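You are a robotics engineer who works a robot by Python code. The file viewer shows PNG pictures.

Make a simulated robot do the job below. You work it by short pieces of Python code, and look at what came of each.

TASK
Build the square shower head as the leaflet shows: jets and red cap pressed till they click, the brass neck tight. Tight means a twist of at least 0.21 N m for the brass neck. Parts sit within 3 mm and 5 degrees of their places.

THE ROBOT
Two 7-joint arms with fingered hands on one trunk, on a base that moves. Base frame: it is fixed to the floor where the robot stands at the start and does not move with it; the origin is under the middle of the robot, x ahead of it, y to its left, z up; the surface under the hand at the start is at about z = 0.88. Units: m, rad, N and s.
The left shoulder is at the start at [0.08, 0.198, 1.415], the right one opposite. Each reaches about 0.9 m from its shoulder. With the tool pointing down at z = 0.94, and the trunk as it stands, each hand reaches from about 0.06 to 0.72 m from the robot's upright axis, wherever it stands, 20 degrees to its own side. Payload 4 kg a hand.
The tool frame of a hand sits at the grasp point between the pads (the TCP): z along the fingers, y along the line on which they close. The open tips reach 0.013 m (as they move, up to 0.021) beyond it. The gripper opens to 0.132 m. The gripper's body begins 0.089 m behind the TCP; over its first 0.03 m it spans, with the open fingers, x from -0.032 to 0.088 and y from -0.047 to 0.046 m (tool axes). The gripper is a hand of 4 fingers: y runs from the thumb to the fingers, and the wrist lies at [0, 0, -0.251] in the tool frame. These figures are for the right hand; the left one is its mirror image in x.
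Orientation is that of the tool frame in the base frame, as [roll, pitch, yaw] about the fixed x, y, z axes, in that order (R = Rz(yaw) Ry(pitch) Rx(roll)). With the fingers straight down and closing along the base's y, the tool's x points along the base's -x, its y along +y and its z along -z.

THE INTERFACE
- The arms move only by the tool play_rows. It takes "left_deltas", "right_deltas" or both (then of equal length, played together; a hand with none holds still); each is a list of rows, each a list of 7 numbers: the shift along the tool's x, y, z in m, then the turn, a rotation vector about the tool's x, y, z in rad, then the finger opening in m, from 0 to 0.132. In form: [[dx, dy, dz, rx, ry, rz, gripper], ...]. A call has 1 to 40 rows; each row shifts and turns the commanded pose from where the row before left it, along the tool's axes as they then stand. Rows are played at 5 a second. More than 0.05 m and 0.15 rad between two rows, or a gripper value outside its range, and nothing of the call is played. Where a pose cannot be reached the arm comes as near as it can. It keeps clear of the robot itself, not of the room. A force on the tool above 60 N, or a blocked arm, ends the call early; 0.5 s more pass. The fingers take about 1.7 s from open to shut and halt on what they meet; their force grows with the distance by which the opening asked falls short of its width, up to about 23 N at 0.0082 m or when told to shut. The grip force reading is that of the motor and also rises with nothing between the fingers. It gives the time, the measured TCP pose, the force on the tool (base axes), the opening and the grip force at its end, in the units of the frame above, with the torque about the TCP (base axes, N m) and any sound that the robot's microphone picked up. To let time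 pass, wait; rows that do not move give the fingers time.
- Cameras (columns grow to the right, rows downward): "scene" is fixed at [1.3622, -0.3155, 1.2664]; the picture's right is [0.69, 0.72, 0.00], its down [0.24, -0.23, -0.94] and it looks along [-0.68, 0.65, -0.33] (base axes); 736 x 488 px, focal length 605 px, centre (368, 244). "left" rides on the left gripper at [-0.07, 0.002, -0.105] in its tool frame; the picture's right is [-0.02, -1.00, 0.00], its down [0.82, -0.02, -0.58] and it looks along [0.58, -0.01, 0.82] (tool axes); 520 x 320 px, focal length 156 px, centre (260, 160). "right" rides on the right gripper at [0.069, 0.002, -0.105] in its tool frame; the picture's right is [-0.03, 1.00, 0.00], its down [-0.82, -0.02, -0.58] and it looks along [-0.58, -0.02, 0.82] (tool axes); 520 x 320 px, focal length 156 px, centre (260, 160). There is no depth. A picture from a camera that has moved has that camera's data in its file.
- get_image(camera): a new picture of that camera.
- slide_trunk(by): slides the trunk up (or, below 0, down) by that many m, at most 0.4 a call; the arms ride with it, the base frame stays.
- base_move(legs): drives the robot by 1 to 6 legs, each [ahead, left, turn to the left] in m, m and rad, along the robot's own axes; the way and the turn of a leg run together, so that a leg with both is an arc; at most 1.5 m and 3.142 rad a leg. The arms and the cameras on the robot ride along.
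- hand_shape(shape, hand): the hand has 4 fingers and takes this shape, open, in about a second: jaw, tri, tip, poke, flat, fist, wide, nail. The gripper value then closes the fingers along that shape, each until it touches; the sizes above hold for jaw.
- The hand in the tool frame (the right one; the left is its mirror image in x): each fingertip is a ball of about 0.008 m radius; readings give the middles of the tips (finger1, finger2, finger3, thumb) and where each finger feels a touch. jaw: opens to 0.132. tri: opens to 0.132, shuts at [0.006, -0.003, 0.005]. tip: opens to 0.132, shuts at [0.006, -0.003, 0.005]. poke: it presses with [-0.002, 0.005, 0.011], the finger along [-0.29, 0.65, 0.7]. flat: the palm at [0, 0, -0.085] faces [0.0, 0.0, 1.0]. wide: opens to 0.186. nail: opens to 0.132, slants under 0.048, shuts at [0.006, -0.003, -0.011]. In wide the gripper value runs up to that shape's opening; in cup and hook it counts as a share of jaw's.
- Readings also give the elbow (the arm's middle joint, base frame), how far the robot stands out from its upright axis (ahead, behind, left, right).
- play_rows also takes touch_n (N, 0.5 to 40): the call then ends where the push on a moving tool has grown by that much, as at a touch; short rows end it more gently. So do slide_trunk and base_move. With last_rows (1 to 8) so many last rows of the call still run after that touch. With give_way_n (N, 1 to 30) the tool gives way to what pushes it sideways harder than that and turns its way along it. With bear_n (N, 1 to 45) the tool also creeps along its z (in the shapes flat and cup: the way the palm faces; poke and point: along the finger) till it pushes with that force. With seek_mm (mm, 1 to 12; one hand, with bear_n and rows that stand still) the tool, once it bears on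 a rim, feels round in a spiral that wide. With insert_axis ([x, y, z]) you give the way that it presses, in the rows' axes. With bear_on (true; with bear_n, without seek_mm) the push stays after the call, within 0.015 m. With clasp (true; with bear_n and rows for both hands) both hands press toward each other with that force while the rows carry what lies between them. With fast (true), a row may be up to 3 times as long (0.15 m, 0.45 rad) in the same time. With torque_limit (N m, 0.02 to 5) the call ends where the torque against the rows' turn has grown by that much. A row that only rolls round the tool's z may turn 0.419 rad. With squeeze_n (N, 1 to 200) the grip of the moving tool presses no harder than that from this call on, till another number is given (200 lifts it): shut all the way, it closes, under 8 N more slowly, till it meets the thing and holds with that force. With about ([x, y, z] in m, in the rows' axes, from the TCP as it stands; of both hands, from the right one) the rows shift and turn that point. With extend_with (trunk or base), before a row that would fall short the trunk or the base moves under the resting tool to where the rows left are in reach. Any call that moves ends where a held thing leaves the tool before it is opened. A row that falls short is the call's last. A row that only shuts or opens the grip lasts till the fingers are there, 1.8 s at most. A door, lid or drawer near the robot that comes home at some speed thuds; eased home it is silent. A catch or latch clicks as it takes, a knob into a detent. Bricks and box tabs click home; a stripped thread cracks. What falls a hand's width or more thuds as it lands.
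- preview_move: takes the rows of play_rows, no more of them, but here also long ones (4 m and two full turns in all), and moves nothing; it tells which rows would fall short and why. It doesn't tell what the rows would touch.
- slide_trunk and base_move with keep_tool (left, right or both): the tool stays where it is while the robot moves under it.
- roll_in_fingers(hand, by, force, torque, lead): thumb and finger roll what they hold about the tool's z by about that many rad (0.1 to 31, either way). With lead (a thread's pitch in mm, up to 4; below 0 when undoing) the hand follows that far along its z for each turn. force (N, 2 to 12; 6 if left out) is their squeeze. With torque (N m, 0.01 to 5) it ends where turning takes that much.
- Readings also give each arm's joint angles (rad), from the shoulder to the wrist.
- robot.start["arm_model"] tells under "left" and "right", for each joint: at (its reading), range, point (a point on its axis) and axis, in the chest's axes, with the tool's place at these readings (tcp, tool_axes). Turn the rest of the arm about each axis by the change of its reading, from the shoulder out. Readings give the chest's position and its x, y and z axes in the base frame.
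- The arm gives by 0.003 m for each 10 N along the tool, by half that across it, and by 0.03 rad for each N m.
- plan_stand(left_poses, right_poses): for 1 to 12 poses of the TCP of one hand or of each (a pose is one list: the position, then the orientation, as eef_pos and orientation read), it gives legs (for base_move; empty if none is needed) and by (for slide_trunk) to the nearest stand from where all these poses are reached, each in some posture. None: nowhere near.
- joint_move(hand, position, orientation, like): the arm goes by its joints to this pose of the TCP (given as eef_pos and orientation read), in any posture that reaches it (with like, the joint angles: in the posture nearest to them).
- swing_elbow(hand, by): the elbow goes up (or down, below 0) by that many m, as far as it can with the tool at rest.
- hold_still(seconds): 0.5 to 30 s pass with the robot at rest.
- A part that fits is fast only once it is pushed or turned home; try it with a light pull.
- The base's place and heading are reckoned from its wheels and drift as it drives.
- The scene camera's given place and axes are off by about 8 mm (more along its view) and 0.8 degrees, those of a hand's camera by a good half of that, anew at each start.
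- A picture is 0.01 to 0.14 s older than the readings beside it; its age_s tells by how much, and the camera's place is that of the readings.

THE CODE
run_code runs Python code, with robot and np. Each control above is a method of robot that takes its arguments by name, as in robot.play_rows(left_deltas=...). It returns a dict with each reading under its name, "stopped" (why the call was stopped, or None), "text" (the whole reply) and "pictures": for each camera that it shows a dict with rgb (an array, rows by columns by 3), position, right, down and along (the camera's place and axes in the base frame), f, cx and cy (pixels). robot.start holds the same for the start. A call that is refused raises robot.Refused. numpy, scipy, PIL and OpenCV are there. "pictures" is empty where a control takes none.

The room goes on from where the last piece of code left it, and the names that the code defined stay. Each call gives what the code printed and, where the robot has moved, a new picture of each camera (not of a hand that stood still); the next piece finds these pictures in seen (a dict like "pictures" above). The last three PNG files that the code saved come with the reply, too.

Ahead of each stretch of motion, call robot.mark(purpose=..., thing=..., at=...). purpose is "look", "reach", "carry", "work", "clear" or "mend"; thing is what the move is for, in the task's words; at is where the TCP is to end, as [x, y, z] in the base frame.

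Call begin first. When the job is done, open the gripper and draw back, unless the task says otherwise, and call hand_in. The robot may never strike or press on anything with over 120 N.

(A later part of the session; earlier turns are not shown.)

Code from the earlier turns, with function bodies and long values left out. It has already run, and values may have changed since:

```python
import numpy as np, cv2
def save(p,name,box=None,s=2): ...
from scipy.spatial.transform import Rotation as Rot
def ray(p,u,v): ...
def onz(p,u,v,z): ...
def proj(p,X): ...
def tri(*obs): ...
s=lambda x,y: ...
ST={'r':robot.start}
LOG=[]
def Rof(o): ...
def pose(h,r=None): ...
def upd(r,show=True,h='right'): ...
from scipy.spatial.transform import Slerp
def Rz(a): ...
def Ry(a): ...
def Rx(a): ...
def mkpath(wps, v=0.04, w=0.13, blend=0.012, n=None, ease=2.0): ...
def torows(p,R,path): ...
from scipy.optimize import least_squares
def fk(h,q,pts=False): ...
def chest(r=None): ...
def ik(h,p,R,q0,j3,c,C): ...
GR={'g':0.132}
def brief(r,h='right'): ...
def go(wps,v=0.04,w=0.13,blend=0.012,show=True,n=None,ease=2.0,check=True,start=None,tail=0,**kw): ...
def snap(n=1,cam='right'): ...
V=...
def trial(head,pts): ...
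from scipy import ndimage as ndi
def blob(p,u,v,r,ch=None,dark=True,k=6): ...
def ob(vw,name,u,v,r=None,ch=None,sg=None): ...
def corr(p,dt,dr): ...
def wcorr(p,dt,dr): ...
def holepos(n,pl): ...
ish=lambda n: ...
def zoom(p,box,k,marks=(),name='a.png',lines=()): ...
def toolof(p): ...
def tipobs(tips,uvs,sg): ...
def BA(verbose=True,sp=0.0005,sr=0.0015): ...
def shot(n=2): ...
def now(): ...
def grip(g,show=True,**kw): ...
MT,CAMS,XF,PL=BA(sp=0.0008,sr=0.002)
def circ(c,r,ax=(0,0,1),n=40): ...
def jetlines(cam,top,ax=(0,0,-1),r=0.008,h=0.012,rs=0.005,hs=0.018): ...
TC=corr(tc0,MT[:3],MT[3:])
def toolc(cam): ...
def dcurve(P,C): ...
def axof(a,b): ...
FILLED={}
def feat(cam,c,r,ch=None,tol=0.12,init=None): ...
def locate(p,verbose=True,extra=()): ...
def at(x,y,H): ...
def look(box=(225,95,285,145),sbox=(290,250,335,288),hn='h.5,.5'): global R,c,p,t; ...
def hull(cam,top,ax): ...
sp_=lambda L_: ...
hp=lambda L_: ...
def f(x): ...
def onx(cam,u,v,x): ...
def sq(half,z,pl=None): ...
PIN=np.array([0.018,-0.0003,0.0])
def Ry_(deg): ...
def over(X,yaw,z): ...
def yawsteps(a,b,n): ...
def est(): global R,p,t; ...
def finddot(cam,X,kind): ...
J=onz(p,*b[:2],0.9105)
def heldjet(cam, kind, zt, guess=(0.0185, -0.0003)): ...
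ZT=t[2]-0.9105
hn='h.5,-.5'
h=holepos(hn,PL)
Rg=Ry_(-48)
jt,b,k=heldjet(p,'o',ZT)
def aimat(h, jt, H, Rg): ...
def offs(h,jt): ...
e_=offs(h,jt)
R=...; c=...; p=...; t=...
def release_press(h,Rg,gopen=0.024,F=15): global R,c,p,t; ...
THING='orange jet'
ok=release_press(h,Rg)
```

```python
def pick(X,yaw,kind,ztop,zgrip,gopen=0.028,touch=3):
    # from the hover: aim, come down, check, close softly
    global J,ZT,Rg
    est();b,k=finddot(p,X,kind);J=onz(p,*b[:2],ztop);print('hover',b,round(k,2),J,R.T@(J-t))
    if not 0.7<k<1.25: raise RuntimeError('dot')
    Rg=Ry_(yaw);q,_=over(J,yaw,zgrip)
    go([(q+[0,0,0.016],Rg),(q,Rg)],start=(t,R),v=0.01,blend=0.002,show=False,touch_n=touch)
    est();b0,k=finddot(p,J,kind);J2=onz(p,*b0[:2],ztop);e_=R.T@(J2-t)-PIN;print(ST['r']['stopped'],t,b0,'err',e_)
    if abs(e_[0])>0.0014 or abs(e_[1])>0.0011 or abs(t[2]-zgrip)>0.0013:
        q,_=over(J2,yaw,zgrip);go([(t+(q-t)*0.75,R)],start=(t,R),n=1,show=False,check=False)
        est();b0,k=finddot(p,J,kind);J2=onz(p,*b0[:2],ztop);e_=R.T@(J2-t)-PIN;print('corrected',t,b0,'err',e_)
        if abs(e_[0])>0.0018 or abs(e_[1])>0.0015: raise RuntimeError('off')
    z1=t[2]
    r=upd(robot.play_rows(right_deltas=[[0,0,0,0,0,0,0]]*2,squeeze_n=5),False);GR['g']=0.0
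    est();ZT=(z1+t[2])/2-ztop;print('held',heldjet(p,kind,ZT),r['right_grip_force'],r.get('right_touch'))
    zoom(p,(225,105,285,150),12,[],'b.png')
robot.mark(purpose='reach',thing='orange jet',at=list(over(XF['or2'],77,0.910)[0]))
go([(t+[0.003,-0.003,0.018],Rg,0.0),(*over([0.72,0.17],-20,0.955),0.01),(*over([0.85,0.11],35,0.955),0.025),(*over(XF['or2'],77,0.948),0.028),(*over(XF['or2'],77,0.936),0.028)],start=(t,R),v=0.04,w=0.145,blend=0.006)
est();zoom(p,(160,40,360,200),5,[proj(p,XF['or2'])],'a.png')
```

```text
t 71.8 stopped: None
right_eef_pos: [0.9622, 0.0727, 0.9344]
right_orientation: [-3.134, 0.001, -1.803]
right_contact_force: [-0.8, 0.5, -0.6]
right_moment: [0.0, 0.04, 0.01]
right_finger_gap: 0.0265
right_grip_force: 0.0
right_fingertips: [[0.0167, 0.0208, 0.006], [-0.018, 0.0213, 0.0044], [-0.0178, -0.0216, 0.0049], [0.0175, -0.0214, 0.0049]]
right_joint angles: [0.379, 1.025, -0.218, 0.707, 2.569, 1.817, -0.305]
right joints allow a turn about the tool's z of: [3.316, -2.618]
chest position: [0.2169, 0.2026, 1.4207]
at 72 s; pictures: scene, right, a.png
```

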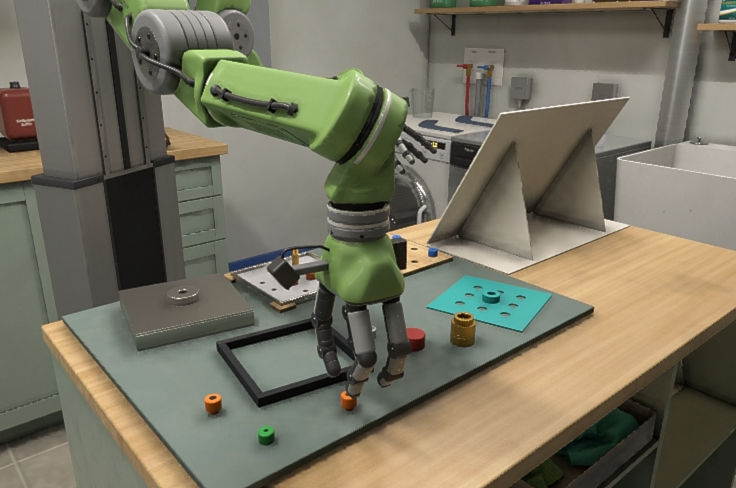

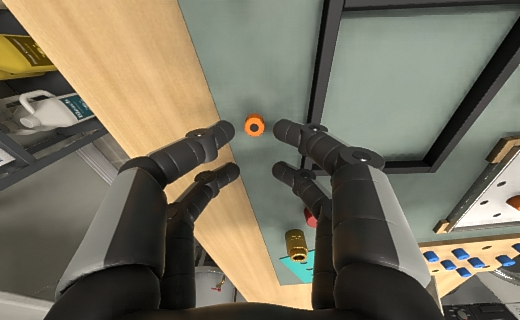

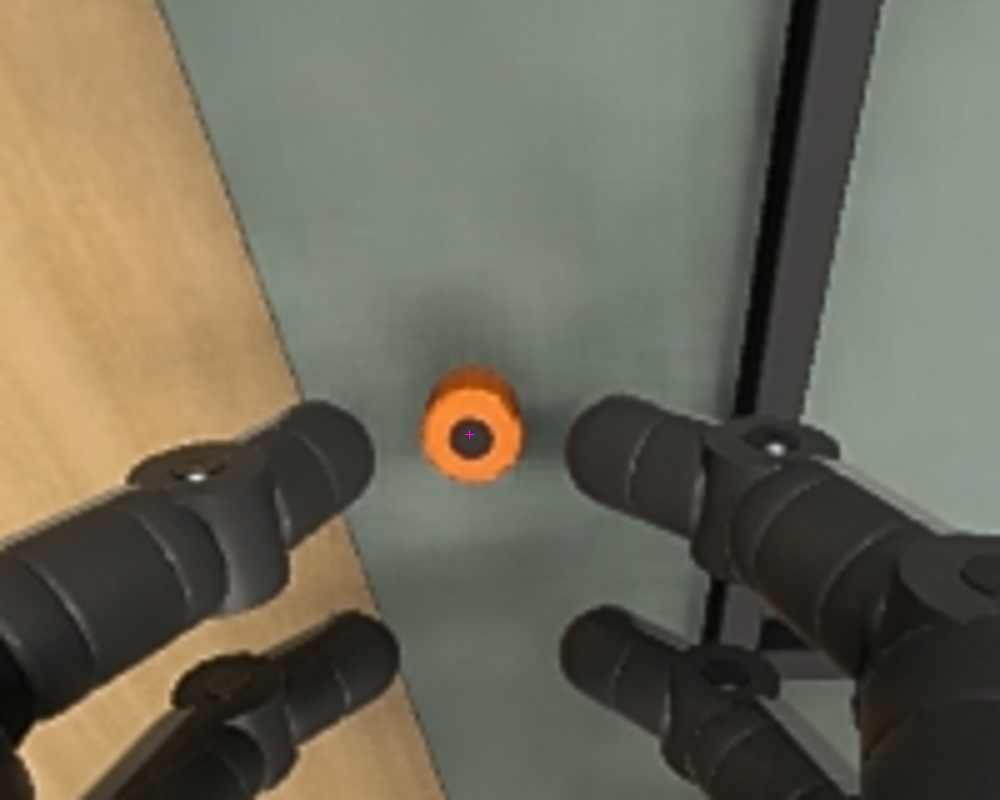

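```python
pick(XF['or2'],77,'o',0.9105,0.9102)
print(ST['r']['right_joint angles'])
```

```text
hover [254.2637 127.8198   4.2398] 0.91 [0.9594 0.0614 0.9105] [ 0.0121 -0.0006  0.0239]
None [0.9626 0.0814 0.913 ] [250.7487 129.9212   5.1546] err [ 0.0018 -0.002   0.0024]
corrected [0.9626 0.0814 0.9128] [250.7828 129.8435   5.1546] err [ 0.0019 -0.002   0.0022]
Traceback (most recent call last):
  File "code52", line 2, in <module>
    pick(XF['or2'],77,'o',0.9105,0.9102)
    ~~~~^^^^^^^^^^^^^^^^^^^^^^^^^^^^^^^^
  File "code51", line 13, in pick
    if abs(e_[0])>0.0018 or abs(e_[1])>0.0015: raise RuntimeError('off')
                                               ^^^^^^^^^^^^^^^^^^^^^^^^^
RuntimeError: off
at 74 s; pictures: scene, right
```

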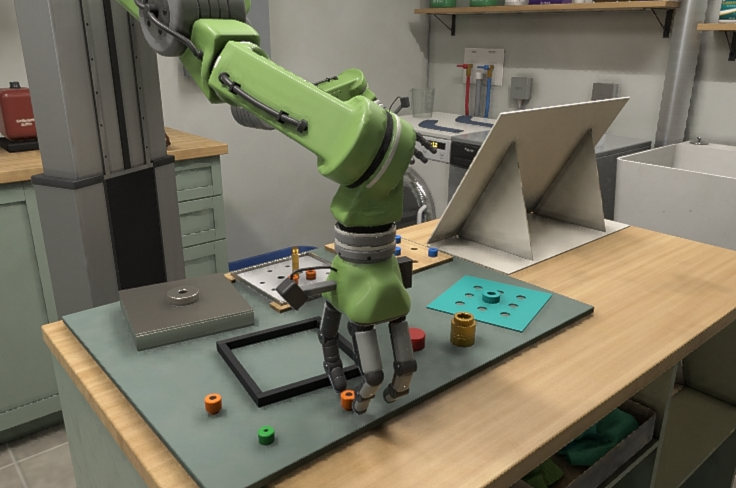

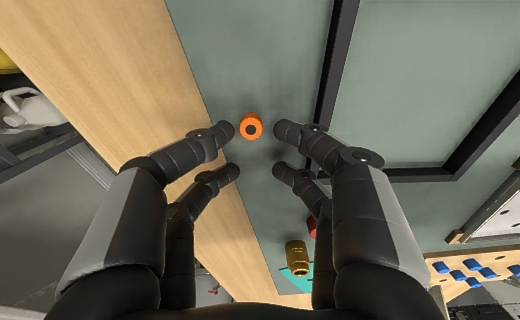

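```python
print(ST['r']['text']);print(LOG[-2]['text'])
```

```text
t: 74.1
left_eef_pos: [0.3481, 0.8312, 0.963]
left_orientation: [3.14, 0.835, -2.795]
left_contact_force: [-0.2, 0.1, 0.6]
left_moment: [-0.03, 0.0, 0.0]
left_finger_gap: 0.1319
left_grip_force: 0.0
left_shape: jaw
left_fingertips: [[-0.0183, 0.0741, 0.0053], [0.018, 0.0735, 0.005], [0.019, -0.0738, 0.0046], [-0.0176, -0.0734, 0.0051]]
left_joint angles: [1.26, -0.248, 0.572, 1.438, 1.386, -1.84, 0.888]
left_elbow: [0.2047, 0.4628, 1.1071]
right_eef_pos: [0.9632, 0.0807, 0.9128]
right_orientation: [3.139, 0.002, -1.792]
right_contact_force: [0.2, -1.0, 0.0]
right_moment: [-0.01, -0.02, 0.0]
right_finger_gap: 0.0265
right_grip_force: 0.1
right_shape: tip
right_fingertips: [[0.0167, 0.0208, 0.006], [-0.018, 0.0213, 0.0044], [-0.0178, -0.0216, 0.0049], [0.0175, -0.0214, 0.0049]]
right_joint angles: [0.367, 1.197, -0.262, 0.349, 2.698, 1.529, -0.182]
right_elbow: [0.678, 0.0674, 1.2861]
right hand out of reach, approached as far as the arm can: row 1 (row 1: the arm is stretched; short by 0.005 m and 0.0 rad)
right joints allow a turn about the tool's z of: [3.142, -2.793]
trunk travel left (down, up): [-0.829, 0.011]
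robot x, y, heading: [0.2107, 0.1995, 0.409]
stands out: [0.703, 0.275, 0.606, 0.492]
chest position: [0.2173, 0.2038, 1.4187]
chest axes: [[0.9161, 0.401, -0.0024], [-0.401, 0.9161, 0.0], [0.0022, 0.0009, 1.0]]
t: 73.7
left_eef_pos: [0.3479, 0.8311, 0.963]
left_orientation: [3.14, 0.832, -2.793]
left_contact_force: [-0.4, -0.5, 0.3]
left_moment: [0.0, 0.0, 0.0]
left_finger_gap: 0.1319
left_grip_force: 0.1
left_shape: jaw
left_fingertips: [[-0.0183, 0.0741, 0.0053], [0.018, 0.0735, 0.005], [0.019, -0.0738, 0.0046], [-0.0176, -0.0734, 0.0051]]
left_joint angles: [1.26, -0.248, 0.572, 1.438, 1.386, -1.84, 0.888]
left_elbow: [0.2047, 0.4628, 1.1071]
right_eef_pos: [0.9632, 0.0807, 0.913]
right_orientation: [3.139, 0.002, -1.792]
right_contact_force: [-0.1, -0.5, 0.0]
right_moment: [0.02, 0.03, 0.02]
right_finger_gap: 0.0265
right_grip_force: 0.0
right_shape: tip
right_fingertips: [[0.0167, 0.0208, 0.006], [-0.018, 0.0213, 0.0044], [-0.0178, -0.0216, 0.0049], [0.0175, -0.0214, 0.0049]]
right_joint angles: [0.367, 1.197, -0.262, 0.349, 2.698, 1.529, -0.182]
right_elbow: [0.678, 0.0674, 1.2861]
right joints allow a turn about the tool's z of: [0.0, 0.0]
trunk travel left (down, up): [-0.829, 0.011]
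robot x, y, heading: [0.2107, 0.1995, 0.409]
stands out: [0.703, 0.275, 0.606, 0.492]
chest position: [0.2171, 0.2036, 1.4187]
chest axes: [[0.9161, 0.401, -0.0022], [-0.401, 0.9161, 0.0], [0.002, 0.0008, 1.0]]
at 74 s; pictures: none, as the robot has not moved
```

```python
import re
def cmdpos():
    tx=robot.preview_move(right_deltas=[[0,0,0,0,0,0,GR['g']]])['text']
    tips=np.array(eval(re.search(r'right fingertips.*?: (\[\[.*?\]\])',tx).group(1)));R_=pose('right')[1]
    return (tips-np.array(ST['r']['right_fingertips'])@R_.T).mean(0),tx
print(cmdpos(),t)
```

```text
(array([0.9615, 0.0811, 0.913 ]), 'every row is in reach\nright fingertips at the last pose, as now bent (base frame): [[0.937, 0.069, 0.908], [0.945, 0.104, 0.908], [0.986, 0.094, 0.908], [0.979, 0.059, 0.908]]') [0.9626 0.0814 0.9128]
at 74 s; pictures: scene
```

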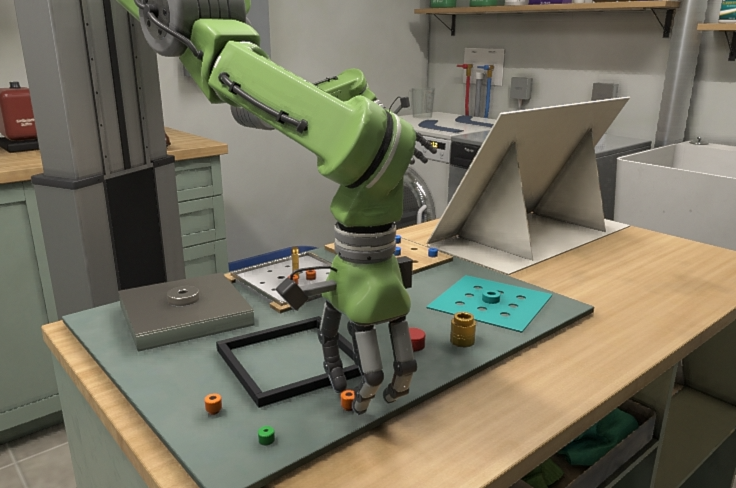

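```python
def finish(J,yaw,kind,ztop,zgrip):
    global ZT,Rg
    Rg=Ry_(yaw)
    est();b0,k=finddot(p,J,kind);J2=onz(p,*b0[:2],ztop);e_=R.T@(J2-t)-PIN;print(ST['r']['stopped'],t,b0,'err',e_)
    if abs(e_[0])>0.0014 or abs(e_[1])>0.0011 or abs(t[2]-zgrip)>0.0013:
        q,_=over(J2,yaw,zgrip);go([(t+(q-t)*0.8,R)],start=(t,R),n=1,show=False,check=False)
        est();b0,k=finddot(p,J,kind);J2=onz(p,*b0[:2],ztop);e_=R.T@(J2-t)-PIN;print('corrected',t,b0,'err',e_)
        if abs(e_[0])>0.0018 or abs(e_[1])>0.0015 or t[2]-zgrip>0.0015: raise RuntimeError('off')
    z1=t[2]
    r=upd(robot.play_rows(right_deltas=[[0,0,0,0,0,0,0]]*2,squeeze_n=5),False);GR['g']=0.0
    est();ZT=(z1+t[2])/2-ztop;print('held',heldjet(p,kind,ZT),r['right_grip_force'],r.get('right_touch'))
    zoom(p,(225,105,285,150),12,[],'b.png')
def pick(X,yaw,kind,ztop,zgrip,touch=3):
    global J
    est();b,k=finddot(p,X,kind);J=onz(p,*b[:2],ztop);print('hover',b,round(k,2),J,R.T@(J-t))
    if not 0.7<k<1.25: raise RuntimeError('dot')
    q,Rg=over(J,yaw,zgrip)
    go([(q+[0,0,0.016],Rg),(q,Rg)],start=(t,R),v=0.01,blend=0.002,show=False,touch_n=touch)
    finish(J,yaw,kind,ztop,zgrip)
est();b,k=finddot(p,J,'o');J=onz(p,*b[:2],0.9105)
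go([over(J,88,0.9125),over(J,100,0.9102)],start=(t,R),v=0.01,w=0.12,blend=0,show=False,ease=1.5)
finish(J,100,'o',0.9105,0.9102);print(ST['r']['right_joint angles'])
```

```text
None [0.9556 0.0793 0.9098] [252.5772 134.4195   5.2067] err [-0.0002 -0.0007 -0.0008]
held (array([ 0.0174,  0.0006, -0.0007]), array([254.9299, 134.8658,   5.2523]), np.float64(0.9293598650377399)) 4.4 [[0.0193, 0.0091, 0.0049], None, None, [0.0179, -0.008, 0.0058]]
[0.37, 1.07, -0.258, 0.592, 2.634, 1.681, -0.641]
at 77 s; pictures: scene, right, b.png
```

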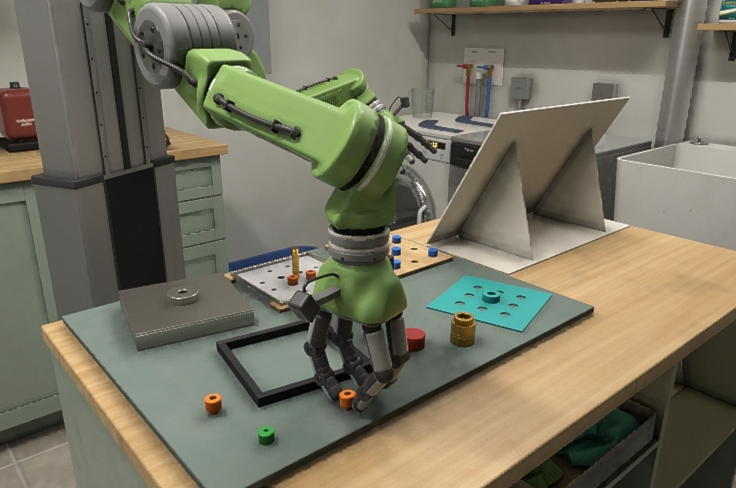

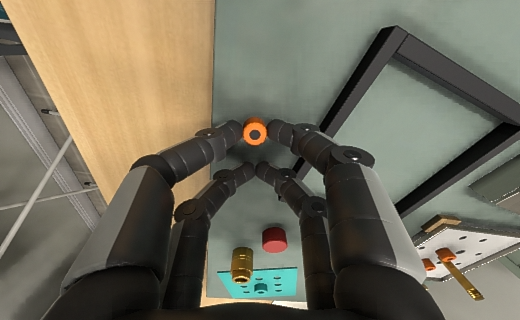

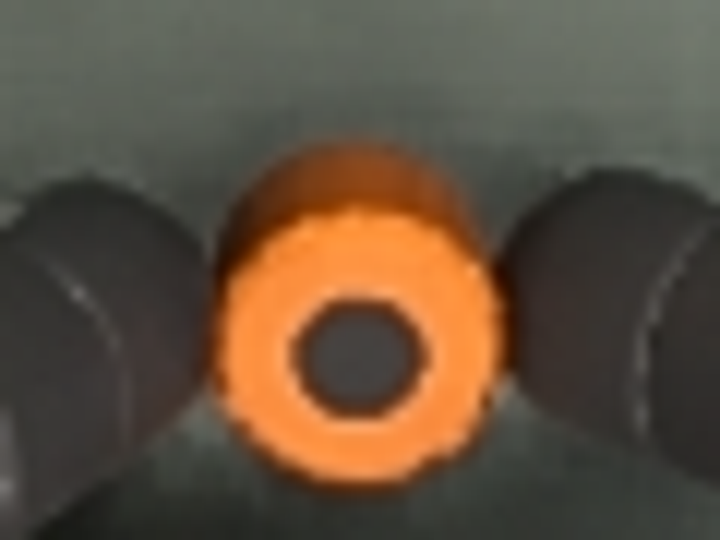

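```python
def botfit(cam,kind,jt,amax=55,hb=0.0125):
    # centre of the body's lower rim (tool frame) from the upper arc of its outline
    im=cam['rgb'].astype(np.float32);s_=im.sum(2)+30
    ch=(im[...,0]-im[...,1])/s_ if kind=='o' else (im[...,2]-im[...,0])/s_
    c0=jt+[0,0,hb];u0=proj(TC,c0);pts=[]
    for a in np.radians(np.linspace(-amax,amax,23)):
        d=np.array([np.sin(a),-np.cos(a)]);rr=np.arange(7,15.5,0.1);P=u0+rr[:,None]*d-0.5
        v=ndi.map_coordinates(ch,[P[:,1],P[:,0]],order=1);hi=v[:15].mean();lo=v[-10:].mean()
        if hi-lo<0.08: continue
        i=np.argmax(v<(hi+lo)/2);pts.append(u0+rr[i]*d)
    pts=np.array(pts)
    if len(pts)<8: return None
    def f(x):
        C=proj(TC,circ(c0+[x[0],x[1],0],0.0085+x[2],n=200)).astype(np.float32)
        return np.r_[[cv2.pointPolygonTest(C,tuple(map(float,q)),True)/0.3 for q in pts],x[2]/0.00015]
    s2=least_squares(f,[1e-4,1e-4,1e-5],x_scale=1e-3,loss='soft_l1',jac='3-point',diff_step=0.3)
    return s2.x.round(4),round(s2.cost,1)
print('now',botfit(p,'o',heldjet(p,'o',ZT)[0]))
print('upright, before first pinch',botfit(V[4],'o',heldjet(V[4],'o',0.0026)[0]))
pp=LOG[-2]['pictures']['right'];print('upright, before this pinch',botfit(pp,'o',heldjet(pp,'o',ZT)[0]))
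```

```text
now (array([-0.0001, -0.0005, -0.0002]), np.float64(3.2))
upright, before first pinch (array([-0.0004, -0.0001, -0.0001]), np.float64(1.2))
Traceback (most recent call last):
  File "code56", line 21, in <module>
    pp=LOG[-2]['pictures']['right'];print('upright, before this pinch',botfit(pp,'o',heldjet(pp,'o',ZT)[0]))
       ~~~~~~~~~~~~~~~~~~~^^^^^^^^^
KeyError: 'right'
at 77 s; pictures: none, as the robot has not moved
```

```python
def fingerpts(g,held=None):
    out=[]
    for x,sy in [(1,1),(-1,1),(-1,-1),(1,-1)]:
        y=max(g/2+0.008,0.006) if (held is None or x<0) else held+0.006
        K=np.array([[y,0.005],[y+0.014,-0.0135],[max(0.043,y*0.5+0.037),-0.045],[max(0.04,y*0.3+0.034),-0.09]])
        for a,b in zip(K[:-1],K[1:]):
            for s in np.linspace(0,1,6)[:-1]: q=a+(b-a)*s;out.append([0.018*x,sy*q[0],q[1]])
    return np.array(out)
def studclear(wps,start,held=None,**kw):
    W=[(*start,GR['g'])]
    for q in wps:
        q=list(q)+[None]*(3-len(q));W.append((np.array(q[0],float),W[-1][1] if q[1] is None else q[1],W[-1][2] if q[2] is None else q[2]))
    best=1
    for q,Q,g in mkpath(W,n=80,**kw):
        F=fingerpts(g,held)
        if held: F=np.r_[F,[[0.018,0,0.004],[0.018,0,0.010]]]
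        F=q+F@Q.T;d=np.hypot(np.linalg.norm(F[:,:2]-PL[:2],axis=1),np.maximum(0,F[:,2]-0.945));best=min(best,d.min()-0.0095-0.0055)
    return round(best,4)
def stemoff(cam,kind,jt):
    bf=botfit(cam,kind,jt);print('lean',bf)
    return np.zeros(3) if bf is None else np.r_[np.clip(1.4*(bf[0][:2]-[-0.0003,-0.0001]),-0.002,0.002),0]
jt=heldjet(p,'o',ZT)[0];SO=stemoff(p,'o',jt);JT0=jt.copy()
hn='h-.5,.5';h=holepos(hn,PL);YW=132
wps=[(t+[-0.005,0,0.03],R),over([0.76,0.25],118,0.945),over([0.668,0.288],YW,0.94),over(h+[0.004,0.006,0],YW,0.934),over(h,YW,0.922)]
print(studclear(wps,(t,R),0.0085,v=0.035,blend=0.007))
robot.mark(purpose='carry',thing='orange jet',at=list(over(h,YW,0.912)[0]))
Rg=Ry_(YW);go(wps,start=(t,R),v=0.035,blend=0.007,show=False);print(ST['r']['stopped'],ST['r']['right_joint angles'])
p=shot(3);c=locate(p);t,R=c['T'];jt,b,k=heldjet(p,'o',ZT);print(jt,JT0,k);print('stem - hole',offs(h,jt+SO))
zoom(c,(215,85,295,155),11,[b],'b.png')
```

```text
lean (array([-0.0001, -0.0005, -0.0002]), np.float64(3.2))
0.0091
None [-0.272, -0.054, 0.065, 1.974, 2.065, 2.616, -1.122]
locate [ 0.0006  0.0002  0.0005 -0.0006  0.0003  0.0064] [('h.5,.5', np.float64(0.97), 0.09), ('h.5,-.5', np.float64(0.97), 0.02), ('h-.5,-.5', np.float64(1.01), 0.07), ('h1,.5', np.float64(0.97), 0.05), ('h.5,1', np.float64(0.96), 0.06), ('h-.5,-1', np.float64(0.96), 0.12)]
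[ 0.0172  0.0002 -0.0007] [ 0.0174  0.0006 -0.0007] 0.9263763585743018
stem - hole [-0.001  -0.0003 -0.0062]
at 81 s; pictures: scene, right, b.png
```

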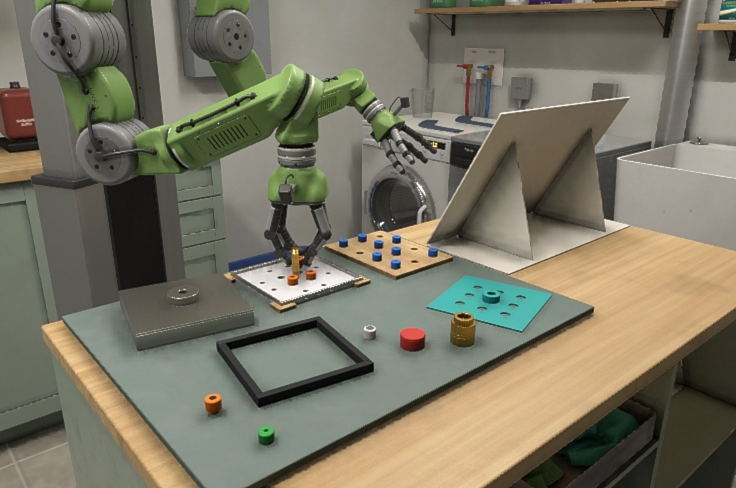

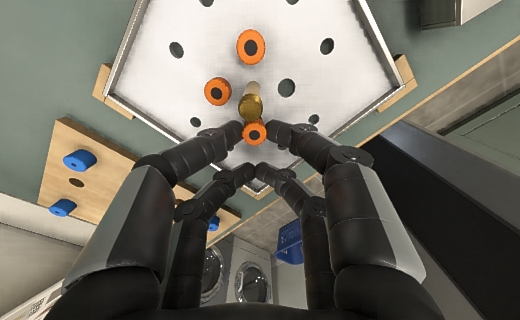

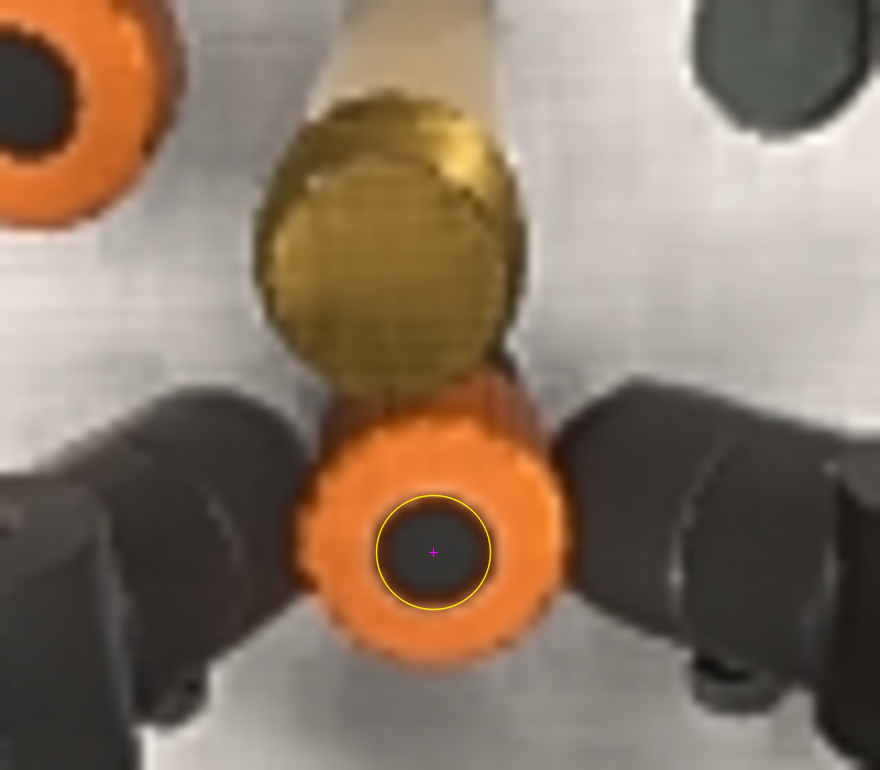

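```python
def insert(h,jt,kind,tol=0.0007):
    global p,c,t,R
    for i in range(3):
        e_=offs(h,jt)
        if np.hypot(*e_[:2])<tol and e_[2]>-0.004: break
        d=-Rg@np.r_[e_[:2]*0.8,0];d[2]=min(0,0.0015+e_[2]) if e_[2]<-0.0015 else 0
        go([(t+d,Rg if i==0 else R)],start=(t,R),n=3 if d[2]<-0.003 else 1,ease=1,show=False,check=False)
        p=shot(2);c=locate(p,False);t,R=c['T'];print('stem - hole',offs(h,jt))
    e_=offs(h,jt)
    if np.hypot(*e_[:2])>tol*1.4: raise RuntimeError('not centred')
    d=-Rg@np.r_[e_[:2]*0.5,0];d[2]=e_[2]-0.0048
    go([(t+d,R)],start=(t,R),v=0.002,ease=0.5,check=False,touch_n=3,show=False)
    p=shot(2);c=locate(p,False);t,R=c['T'];e_=offs(h,jt);print('in',e_,ST['r']['right_contact_force'],heldjet(p,kind,ZT)[0])
    zoom(c,(215,85,295,155),10,[],'b.png')
    return e_[2]>0.0015
SO=np.array([0.0003,-0.0001,0])
if insert(h,jt+SO,'o'):
    if release_press(h,Rg): FILLED[hn]=0.0125
```

```text
stem - hole [-0.0001 -0.0009 -0.0013]
stem - hole [-0.     -0.0003 -0.0009]
in [-0.0007 -0.0007  0.0032] [-0.6, -2.0, 1.9] [ 0.0225 -0.0019 -0.0007]
None 0.0 [0.2, 0.3, 1.3]
['right_eef_pos: [0.6181, 0.2596, 0.9241]', 'right_contact_force: [-0.9, -0.3, 1.7]', 'right_joint angles: [-0.276, -0.061, 0.079, 1.972, 2.051, 2.628, -1.129]', 'heard: snap', "stopped in row 7 (right hand): the force on the tool changed by as much as was asked; the commanded pose now lies on the row's line, as far along as the tool got"]
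tips - hole [-0.0002 -0.0005 -0.0205]
at 88 s; pictures: scene, right, b.png
```

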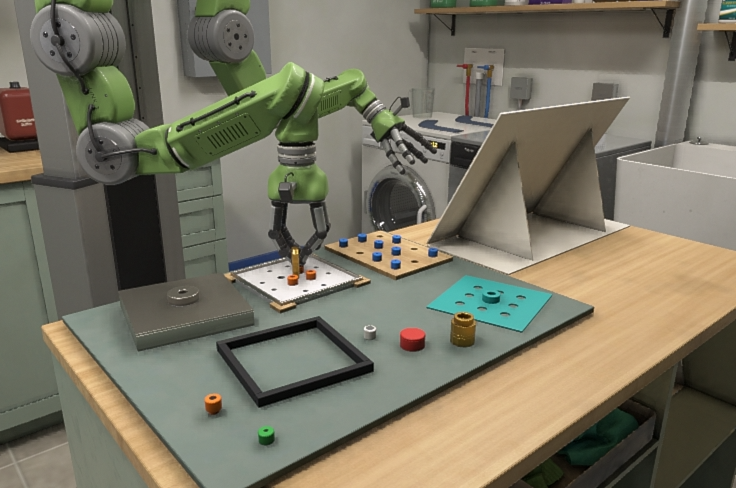

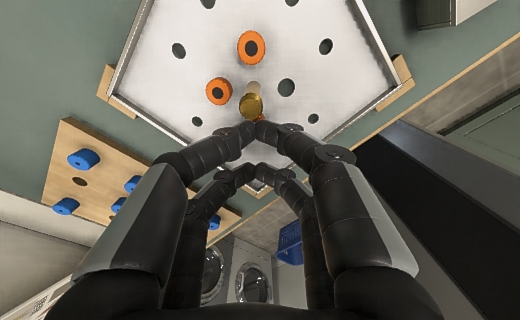

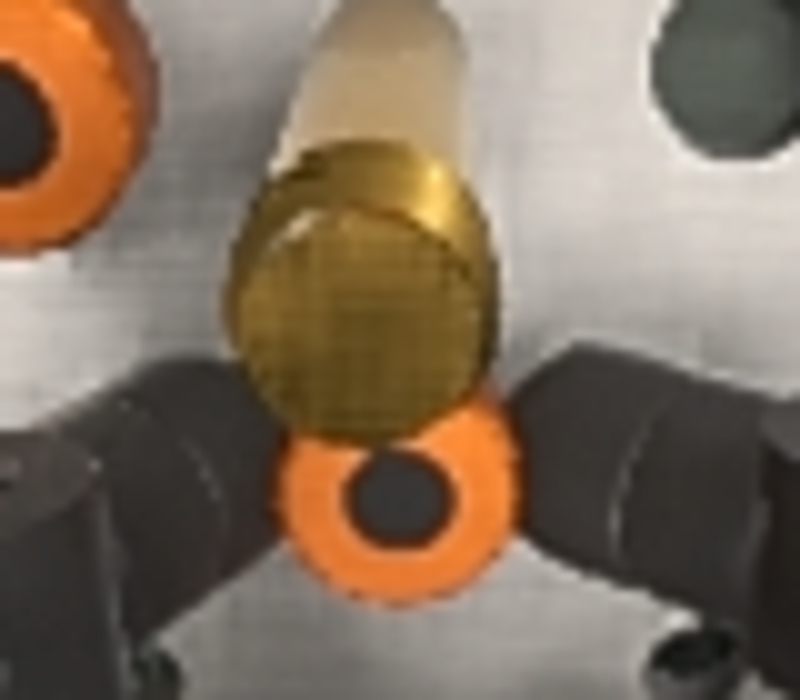

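```python
wps=[(t+[-0.002,0.002,0.02],Rg,0.0),(*over([0.66,0.275],134,0.962),0.005),(*over([0.74,0.22],140,0.962),0.02),(*over(XF['or1'],170,0.95),0.028),(*over(XF['or1'],170,0.936),0.028)]
print(studclear(wps,(t,R),None,v=0.04,blend=0.006))
robot.mark(purpose='reach',thing='orange jet',at=list(over(XF['or1'],170,0.910)[0]))
go(wps,start=(t,R),v=0.04,blend=0.006,show=False);print(ST['r']['stopped'],ST['r']['right_joint angles'])
est();zoom(p,(160,40,360,200),4,[proj(p,XF['or1'])],'a.png')
pick(XF['or1'],170,'o',0.9105,0.9102)
jt=heldjet(p,'o',ZT)[0];SO=stemoff(p,'o',jt);JT0=jt.copy()
```

```text
0.0108
None [0.618, 0.382, 0.229, 1.19, 2.316, 2.274, -2.417]
hover [247.8346 119.5125   4.5642] 0.94 [ 0.8688 -0.0454  0.9105] [ 0.0203 -0.0054  0.0217]
None [ 0.8522 -0.0399  0.9102] [256.8734 134.4285   5.1115] err [-0.0005  0.0022 -0.0004]
corrected [ 0.8521 -0.0416  0.9103] [254.5166 134.067    5.2135] err [-0.0002  0.0006 -0.0003]
held (array([ 0.0177,  0.0002, -0.0002]), array([254.3692, 134.2314,   5.2262]), np.float64(0.9283402495542552)) 4.9 [[0.0179, 0.0078, 0.0046], None, None, [0.0182, -0.0081, 0.0044]]
lean (array([-0.0004,  0.0003, -0.    ]), np.float64(1.0))
at 96 s; pictures: scene, right, a.png, b.png
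```

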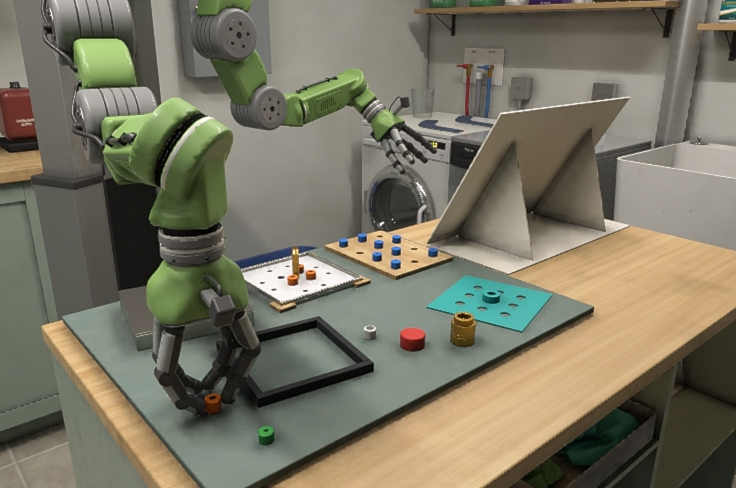

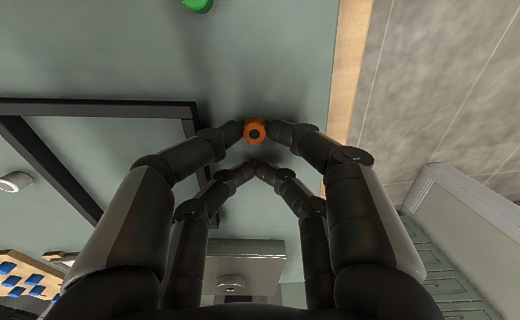

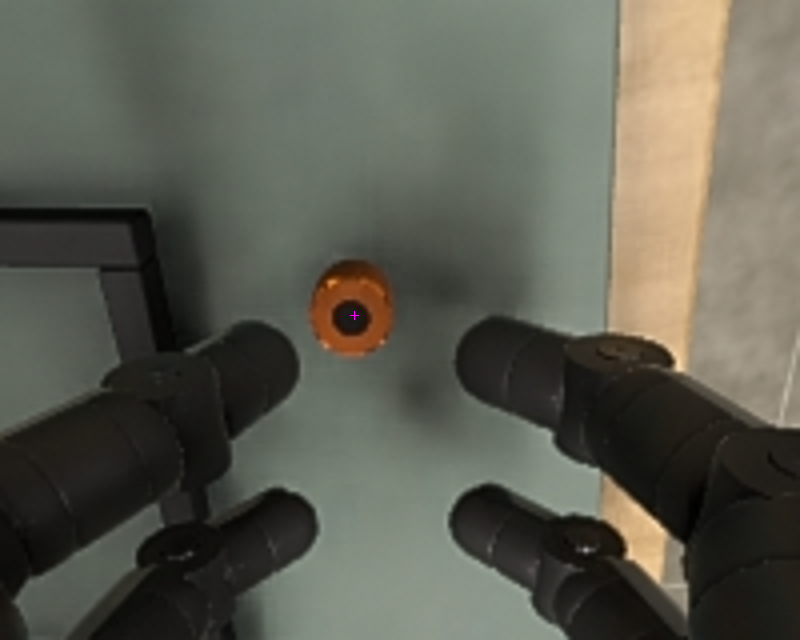

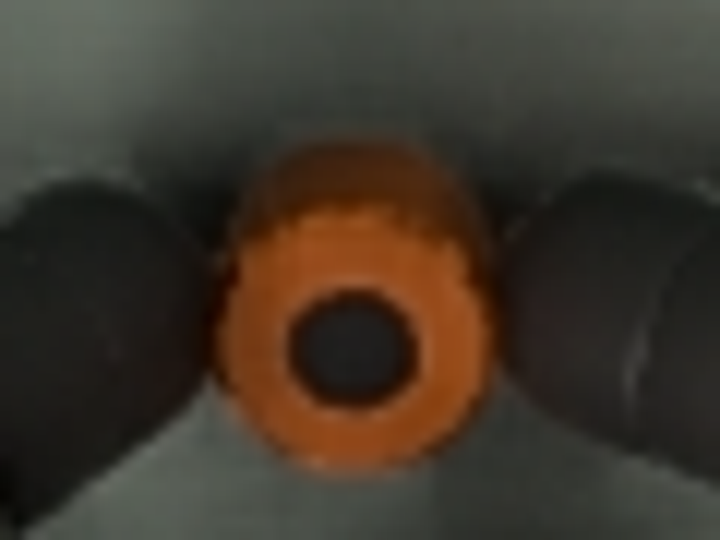

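```python
CMD={'R':R.copy()}
def play(rows,**kw):
    r=upd(robot.play_rows(right_deltas=rows,**kw),False);GR['g']=rows[-1][6]
    Q=CMD['R'];rot=sum(np.linalg.norm(x[3:6]) for x in rows)
    for x in rows: Q=Q@Rot.from_rotvec(x[3:6]).as_matrix()
    Rm=pose('right')[1];bad=(r['stopped'] and rot>0.03) or 'out of reach' in r['text']
    CMD['R']=Rm if bad else Slerp([0,1],Rot.from_matrix([Q,Rm]))(0.15).as_matrix()
    if 'out of reach' in r['text']: print([l for l in r['text'].split('\n') if 'out of reach' in l])
    return r
def go(wps,v=0.04,w=0.14,blend=0.012,show=False,n=None,ease=2.0,check=True,start=None,tail=0,keepR=False,**kw):
    p0=(start or pose('right'))[0];R0=CMD['R'];W=[(p0,R0,GR['g'])]
    for q in wps:
        q=list(q)+[None]*(3-len(q))
        same=q[1] is None or keepR or (start is not None and q[1] is start[1])
        W.append((np.array(q[0],float),W[-1][1] if same else q[1],W[-1][2] if q[2] is None else q[2]))
    rows=torows(p0,R0,mkpath(W,v,w,blend,n,ease));rows+=[[0,0,0,0,0,0,rows[-1][6]]]*tail
    if check:
        tx=robot.preview_move(right_deltas=rows)['text']
        if 'every row is in reach' not in tx: raise RuntimeError(tx)
    r=play(rows,**kw)
    if show: brief(r)
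    return r
def release_press(h,Rg,gopen=0.024,F=15):
    global p,c,t,R
    top=lambda H: h+[0,0,H+0.005]-Rg@PIN
    robot.mark(purpose='work',thing=THING,at=list(top(0.02)))
    Q=CMD['R']
    path=[(t+[0,0,0.0005],Q,gopen),(t+[0,0,0.001],Q,gopen),(t+[0,0,0.006],Q,gopen),(top(0.021),Q,gopen),(top(0.026),Q,gopen*0.6),(top(0.027),Q,0.0),(top(0.027),Q,0.0)]
    r=play(torows(t,Q,path),squeeze_n=8)
    print(r['stopped'],r['right_finger_gap'],r['right_contact_force'])
    r=play([[0,0,0.003,0,0,0,0]]*2+[[0,0,0.002,0,0,0,0]]*6,touch_n=F)
    print([l[:60] for l in r['text'].split('\n') if l.startswith(('heard','stopped','right_contact','right_eef'))])
    p=shot(2);c=locate(p,False);t,R=c['T'];print('tips - hole',Rg.T@(t+R@(PIN+[0,0,0.005])-h))
    return 'snap' in r['text'] or 'click' in r['text']
hn='h-.5,-.5';h=holepos(hn,PL);YW=219
wps=[(t+[0,0,0.035],R),over([0.74,0.09],195,0.953),over([0.657,0.168],YW,0.942),over(h+[-0.001,-0.007,0],YW,0.934),over(h,YW,0.922)]
print(studclear(wps,(t,R),0.0085,v=0.035,blend=0.007))
robot.mark(purpose='carry',thing='orange jet',at=list(over(h,YW,0.912)[0]))
Rg=Ry_(YW);go(wps,start=(t,R),v=0.035,blend=0.007);print(ST['r']['stopped'],ST['r']['right_joint angles'])
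p=shot(3);c=locate(p);t,R=c['T'];jt,b,k=heldjet(p,'o',ZT);print(jt,JT0,k);SO=SO*0.5;print('stem - hole',offs(h,jt+SO))
zoom(c,(215,85,295,155),10,[b],'a.png')
if np.linalg.norm(jt-JT0)<0.001 and insert(h,jt+SO,'o'):
    if release_press(h,Rg): FILLED[hn]=0.0125
```

```text
0.0091
None [-0.127, -0.442, 0.572, 1.782, 2.173, 2.471, -2.681]
locate [ 0.0017  0.0019  0.001   0.0004 -0.0003  0.0048] [('h.5,.5', np.float64(0.94), 0.01), ('h.5,-.5', np.float64(0.95), 0.04), ('h-.5,.5', np.float64(0.94), 0.08), ('h1,-.5', np.float64(0.94), 0.04), ('h-1,.5', np.float64(0.91), 0.13), ('h-.5,1', np.float64(0.94), 0.02), ('h.5,-1', np.float64(0.93), 0.04)]
[ 0.0177 -0.0001 -0.0002] [ 0.0177  0.0002 -0.0002] 0.9218561889212193
stem - hole [-0.0018 -0.0006 -0.0064]
stem - hole [-0.0017 -0.0004 -0.0004]
stem - hole [-0.0007  0.0001 -0.0001]
stem - hole [-0.0003  0.0008 -0.0006]
in [0.0003 0.0005 0.0042] [-0.3, -0.9, 0.9] [ 0.0227 -0.0024 -0.0002]
None 0.0024 [-0.5, 0.1, -0.1]
['right_eef_pos: [0.6155, 0.2001, 0.924]', 'right_contact_force: [0.1, 0.4, 1.7]', 'heard: snap', 'stopped in row 8 (right hand): the force on the tool changed']
tips - hole [ 0.0013  0.     -0.0207]
at 108 s; pictures: scene, right, a.png, b.png
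```

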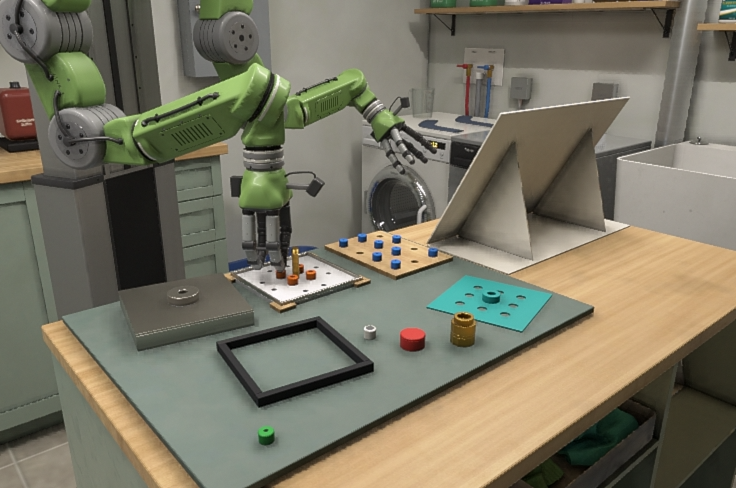

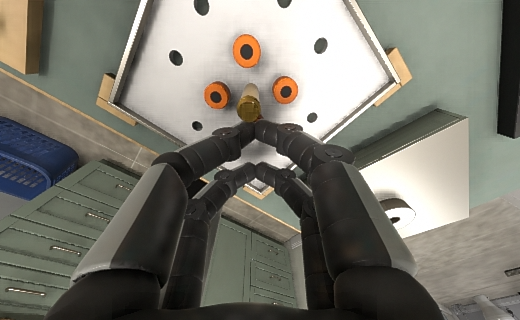

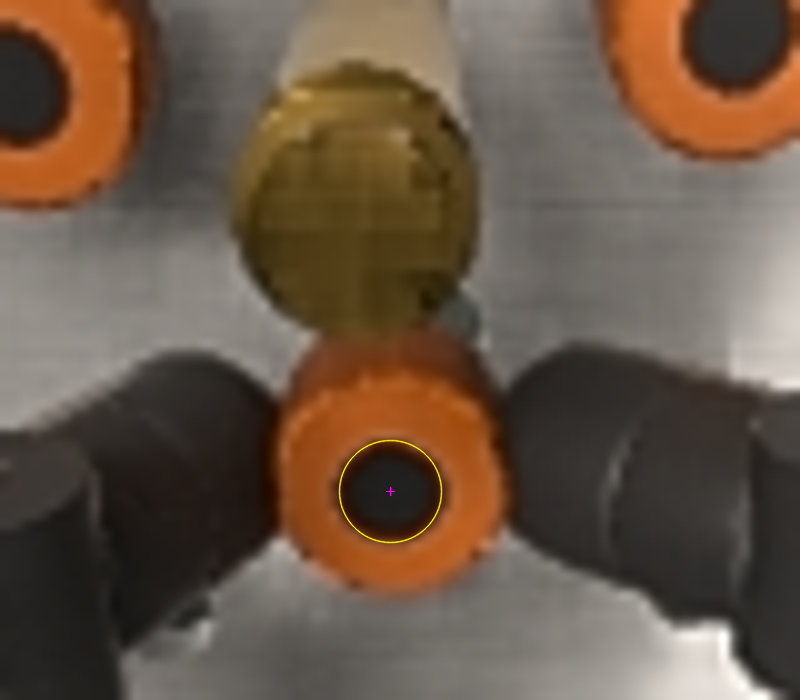

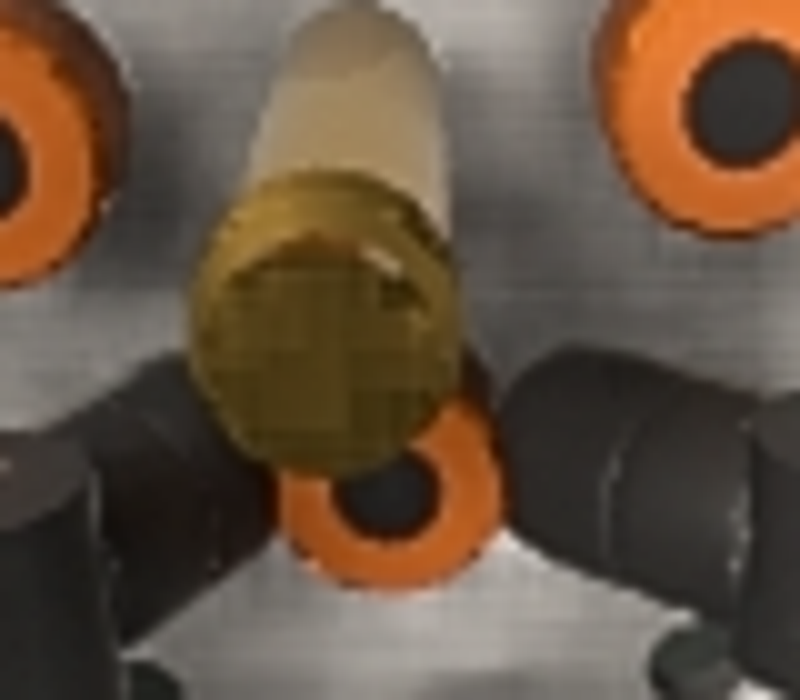

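```python
ex=(XF['b7']-XF['b6']);ey=(XF['b8']-XF['b7'])/2
B={n:XF['b6']+(i-2)*ex+j*ey for n,(i,j) in dict(b1=(0,0),b2=(0,1),b3=(1,2),b4=(1,1),b5=(2,1),b6=(2,0),b7=(3,0),b8=(3,2)).items()}
THING='blue jet';ZB=0.9127
wps=[(t+[-0.002,-0.002,0.018],Rg,0.0),(*over([0.602,0.235],212,0.947),0.01),(*over(B['b1'],187,0.948),0.026),(*over(B['b1'],187,0.937),0.026)]
print(studclear(wps,(t,R),None,v=0.035,blend=0.006))
robot.mark(purpose='reach',thing=THING,at=list(over(B['b1'],187,0.9135)[0]))
go(wps,start=(t,R),v=0.035,blend=0.006);print(ST['r']['stopped'],ST['r']['right_joint angles'])
est();b,k=finddot(p,B['b1'],'b');J=onz(p,*b[:2],ZB);print(b,k,J,B['b1'],R.T@(J-t))
zoom(p,(130,0,390,200),5,[proj(p,x) for x in B.values()]+[b],'a.png')
```

```text
0.0088
None [-0.599, -0.086, 0.463, 1.573, 2.122, 2.541, -1.696]
[253.849  119.6036   2.1912] 0.8983332843907688 [0.5863 0.3783 0.9127] [0.5875 0.3787 0.9127] [ 0.0189 -0.0007  0.0251]
at 110 s; pictures: scene, right, a.png
```

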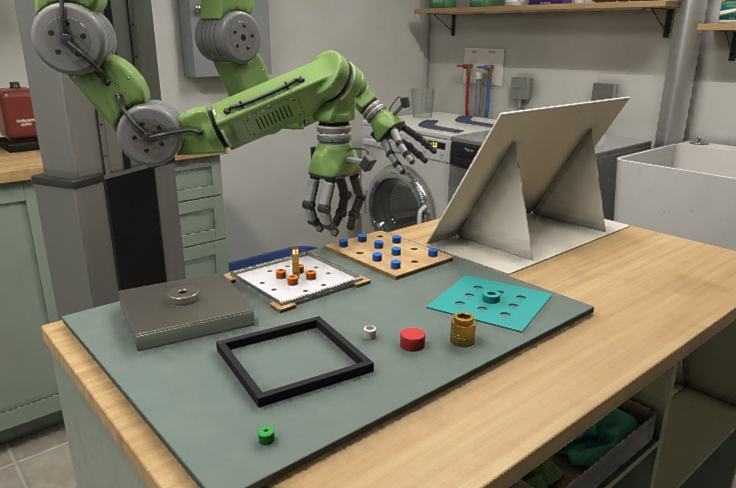

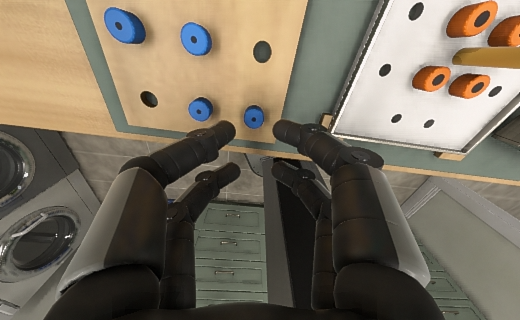

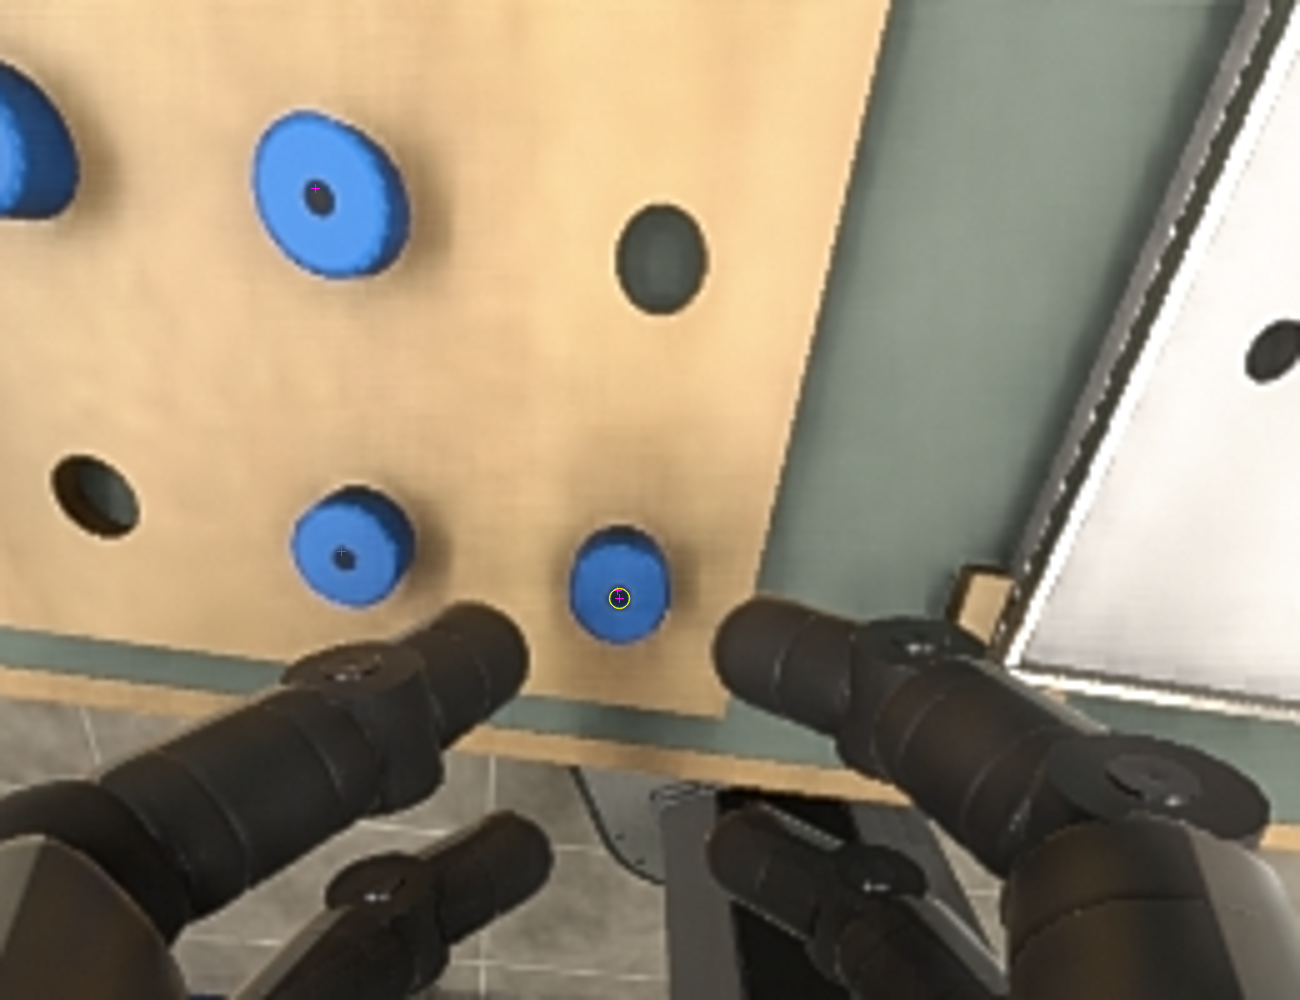

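```python
def pickb(X,yaw,kind='b',ztop=0.9127,zs=0.9002,sq=4):
    global J,ZT,Rg
    est();b,k=finddot(p,X,kind);J=onz(p,*b[:2],ztop);print('hover',b,round(k,2),J,R.T@(J-t))
    if not 0.7<k<1.25: raise RuntimeError('dot')
    q,Rg=over(J,yaw,zs+0.0155)
    go([(q+[0,0,0.012],R),(q,R)],start=(t,R),v=0.01,blend=0.002,touch_n=3)
    est();b0,k=finddot(p,J,kind);J2=onz(p,*b0[:2],ztop);e_=R.T@(J2-t)-PIN;print(ST['r']['stopped'],t,'err',e_)
    if np.hypot(*e_[:2])>0.004: raise RuntimeError('off')
    dz=max(t[2]-(zs+0.0122),0.001);n=int(np.ceil(dz/0.001))
    rows=[[0,0,dz/n,0,0,0,GR['g']] for i in range(n)];rows[0][0]=e_[0]*0.85;rows[0][1]=e_[1]*0.85
    r=play(rows,touch_n=1.5)
    est();z1=t[2];jt=heldjet(p,kind,0.0007)[0];print(str(r['stopped'])[:16],r['right_contact_force'],round(z1,4),'jet',jt)
    if np.abs(jt-PIN)[:2].max()>0.0016: raise RuntimeError('off')
    ZT=0.0007 if r['stopped'] or r['right_contact_force'][2]>1 else float(np.clip(z1-ztop,0.0007,0.002))
    r=play([[0,0,0,0,0,0,0]]*2,squeeze_n=sq)
    est();print('held',heldjet(p,kind,ZT)[0],r['right_grip_force'],r.get('right_touch'),r['right_contact_force'])
    zoom(p,(225,105,285,150),10,[],'b.png')
pickb(B['b1'],187)
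jt=heldjet(p,'b',ZT)[0];SO=stemoff(p,'b',jt);JT0=jt.copy()
```

```text
hover [253.8521 119.5976   2.1891] 0.9 [0.5863 0.3783 0.9127] [ 0.0189 -0.0007  0.0251]
None [0.5693 0.3763 0.9135] err [-0.      0.0002  0.0008]
stopped in row 2 [0.3, -0.4, 0.5] 0.9143 jet [ 0.0165 -0.      0.0007]
held [0.0177 0.001  0.0007] 0.1 [[0.0174, 0.0086, 0.005], None, None, [0.0176, -0.0137, 0.0115]] [-0.2, -0.3, 1.0]
lean (array([-0.001 , -0.0002, -0.    ]), np.float64(0.6))
at 114 s; pictures: scene, right, b.png
```

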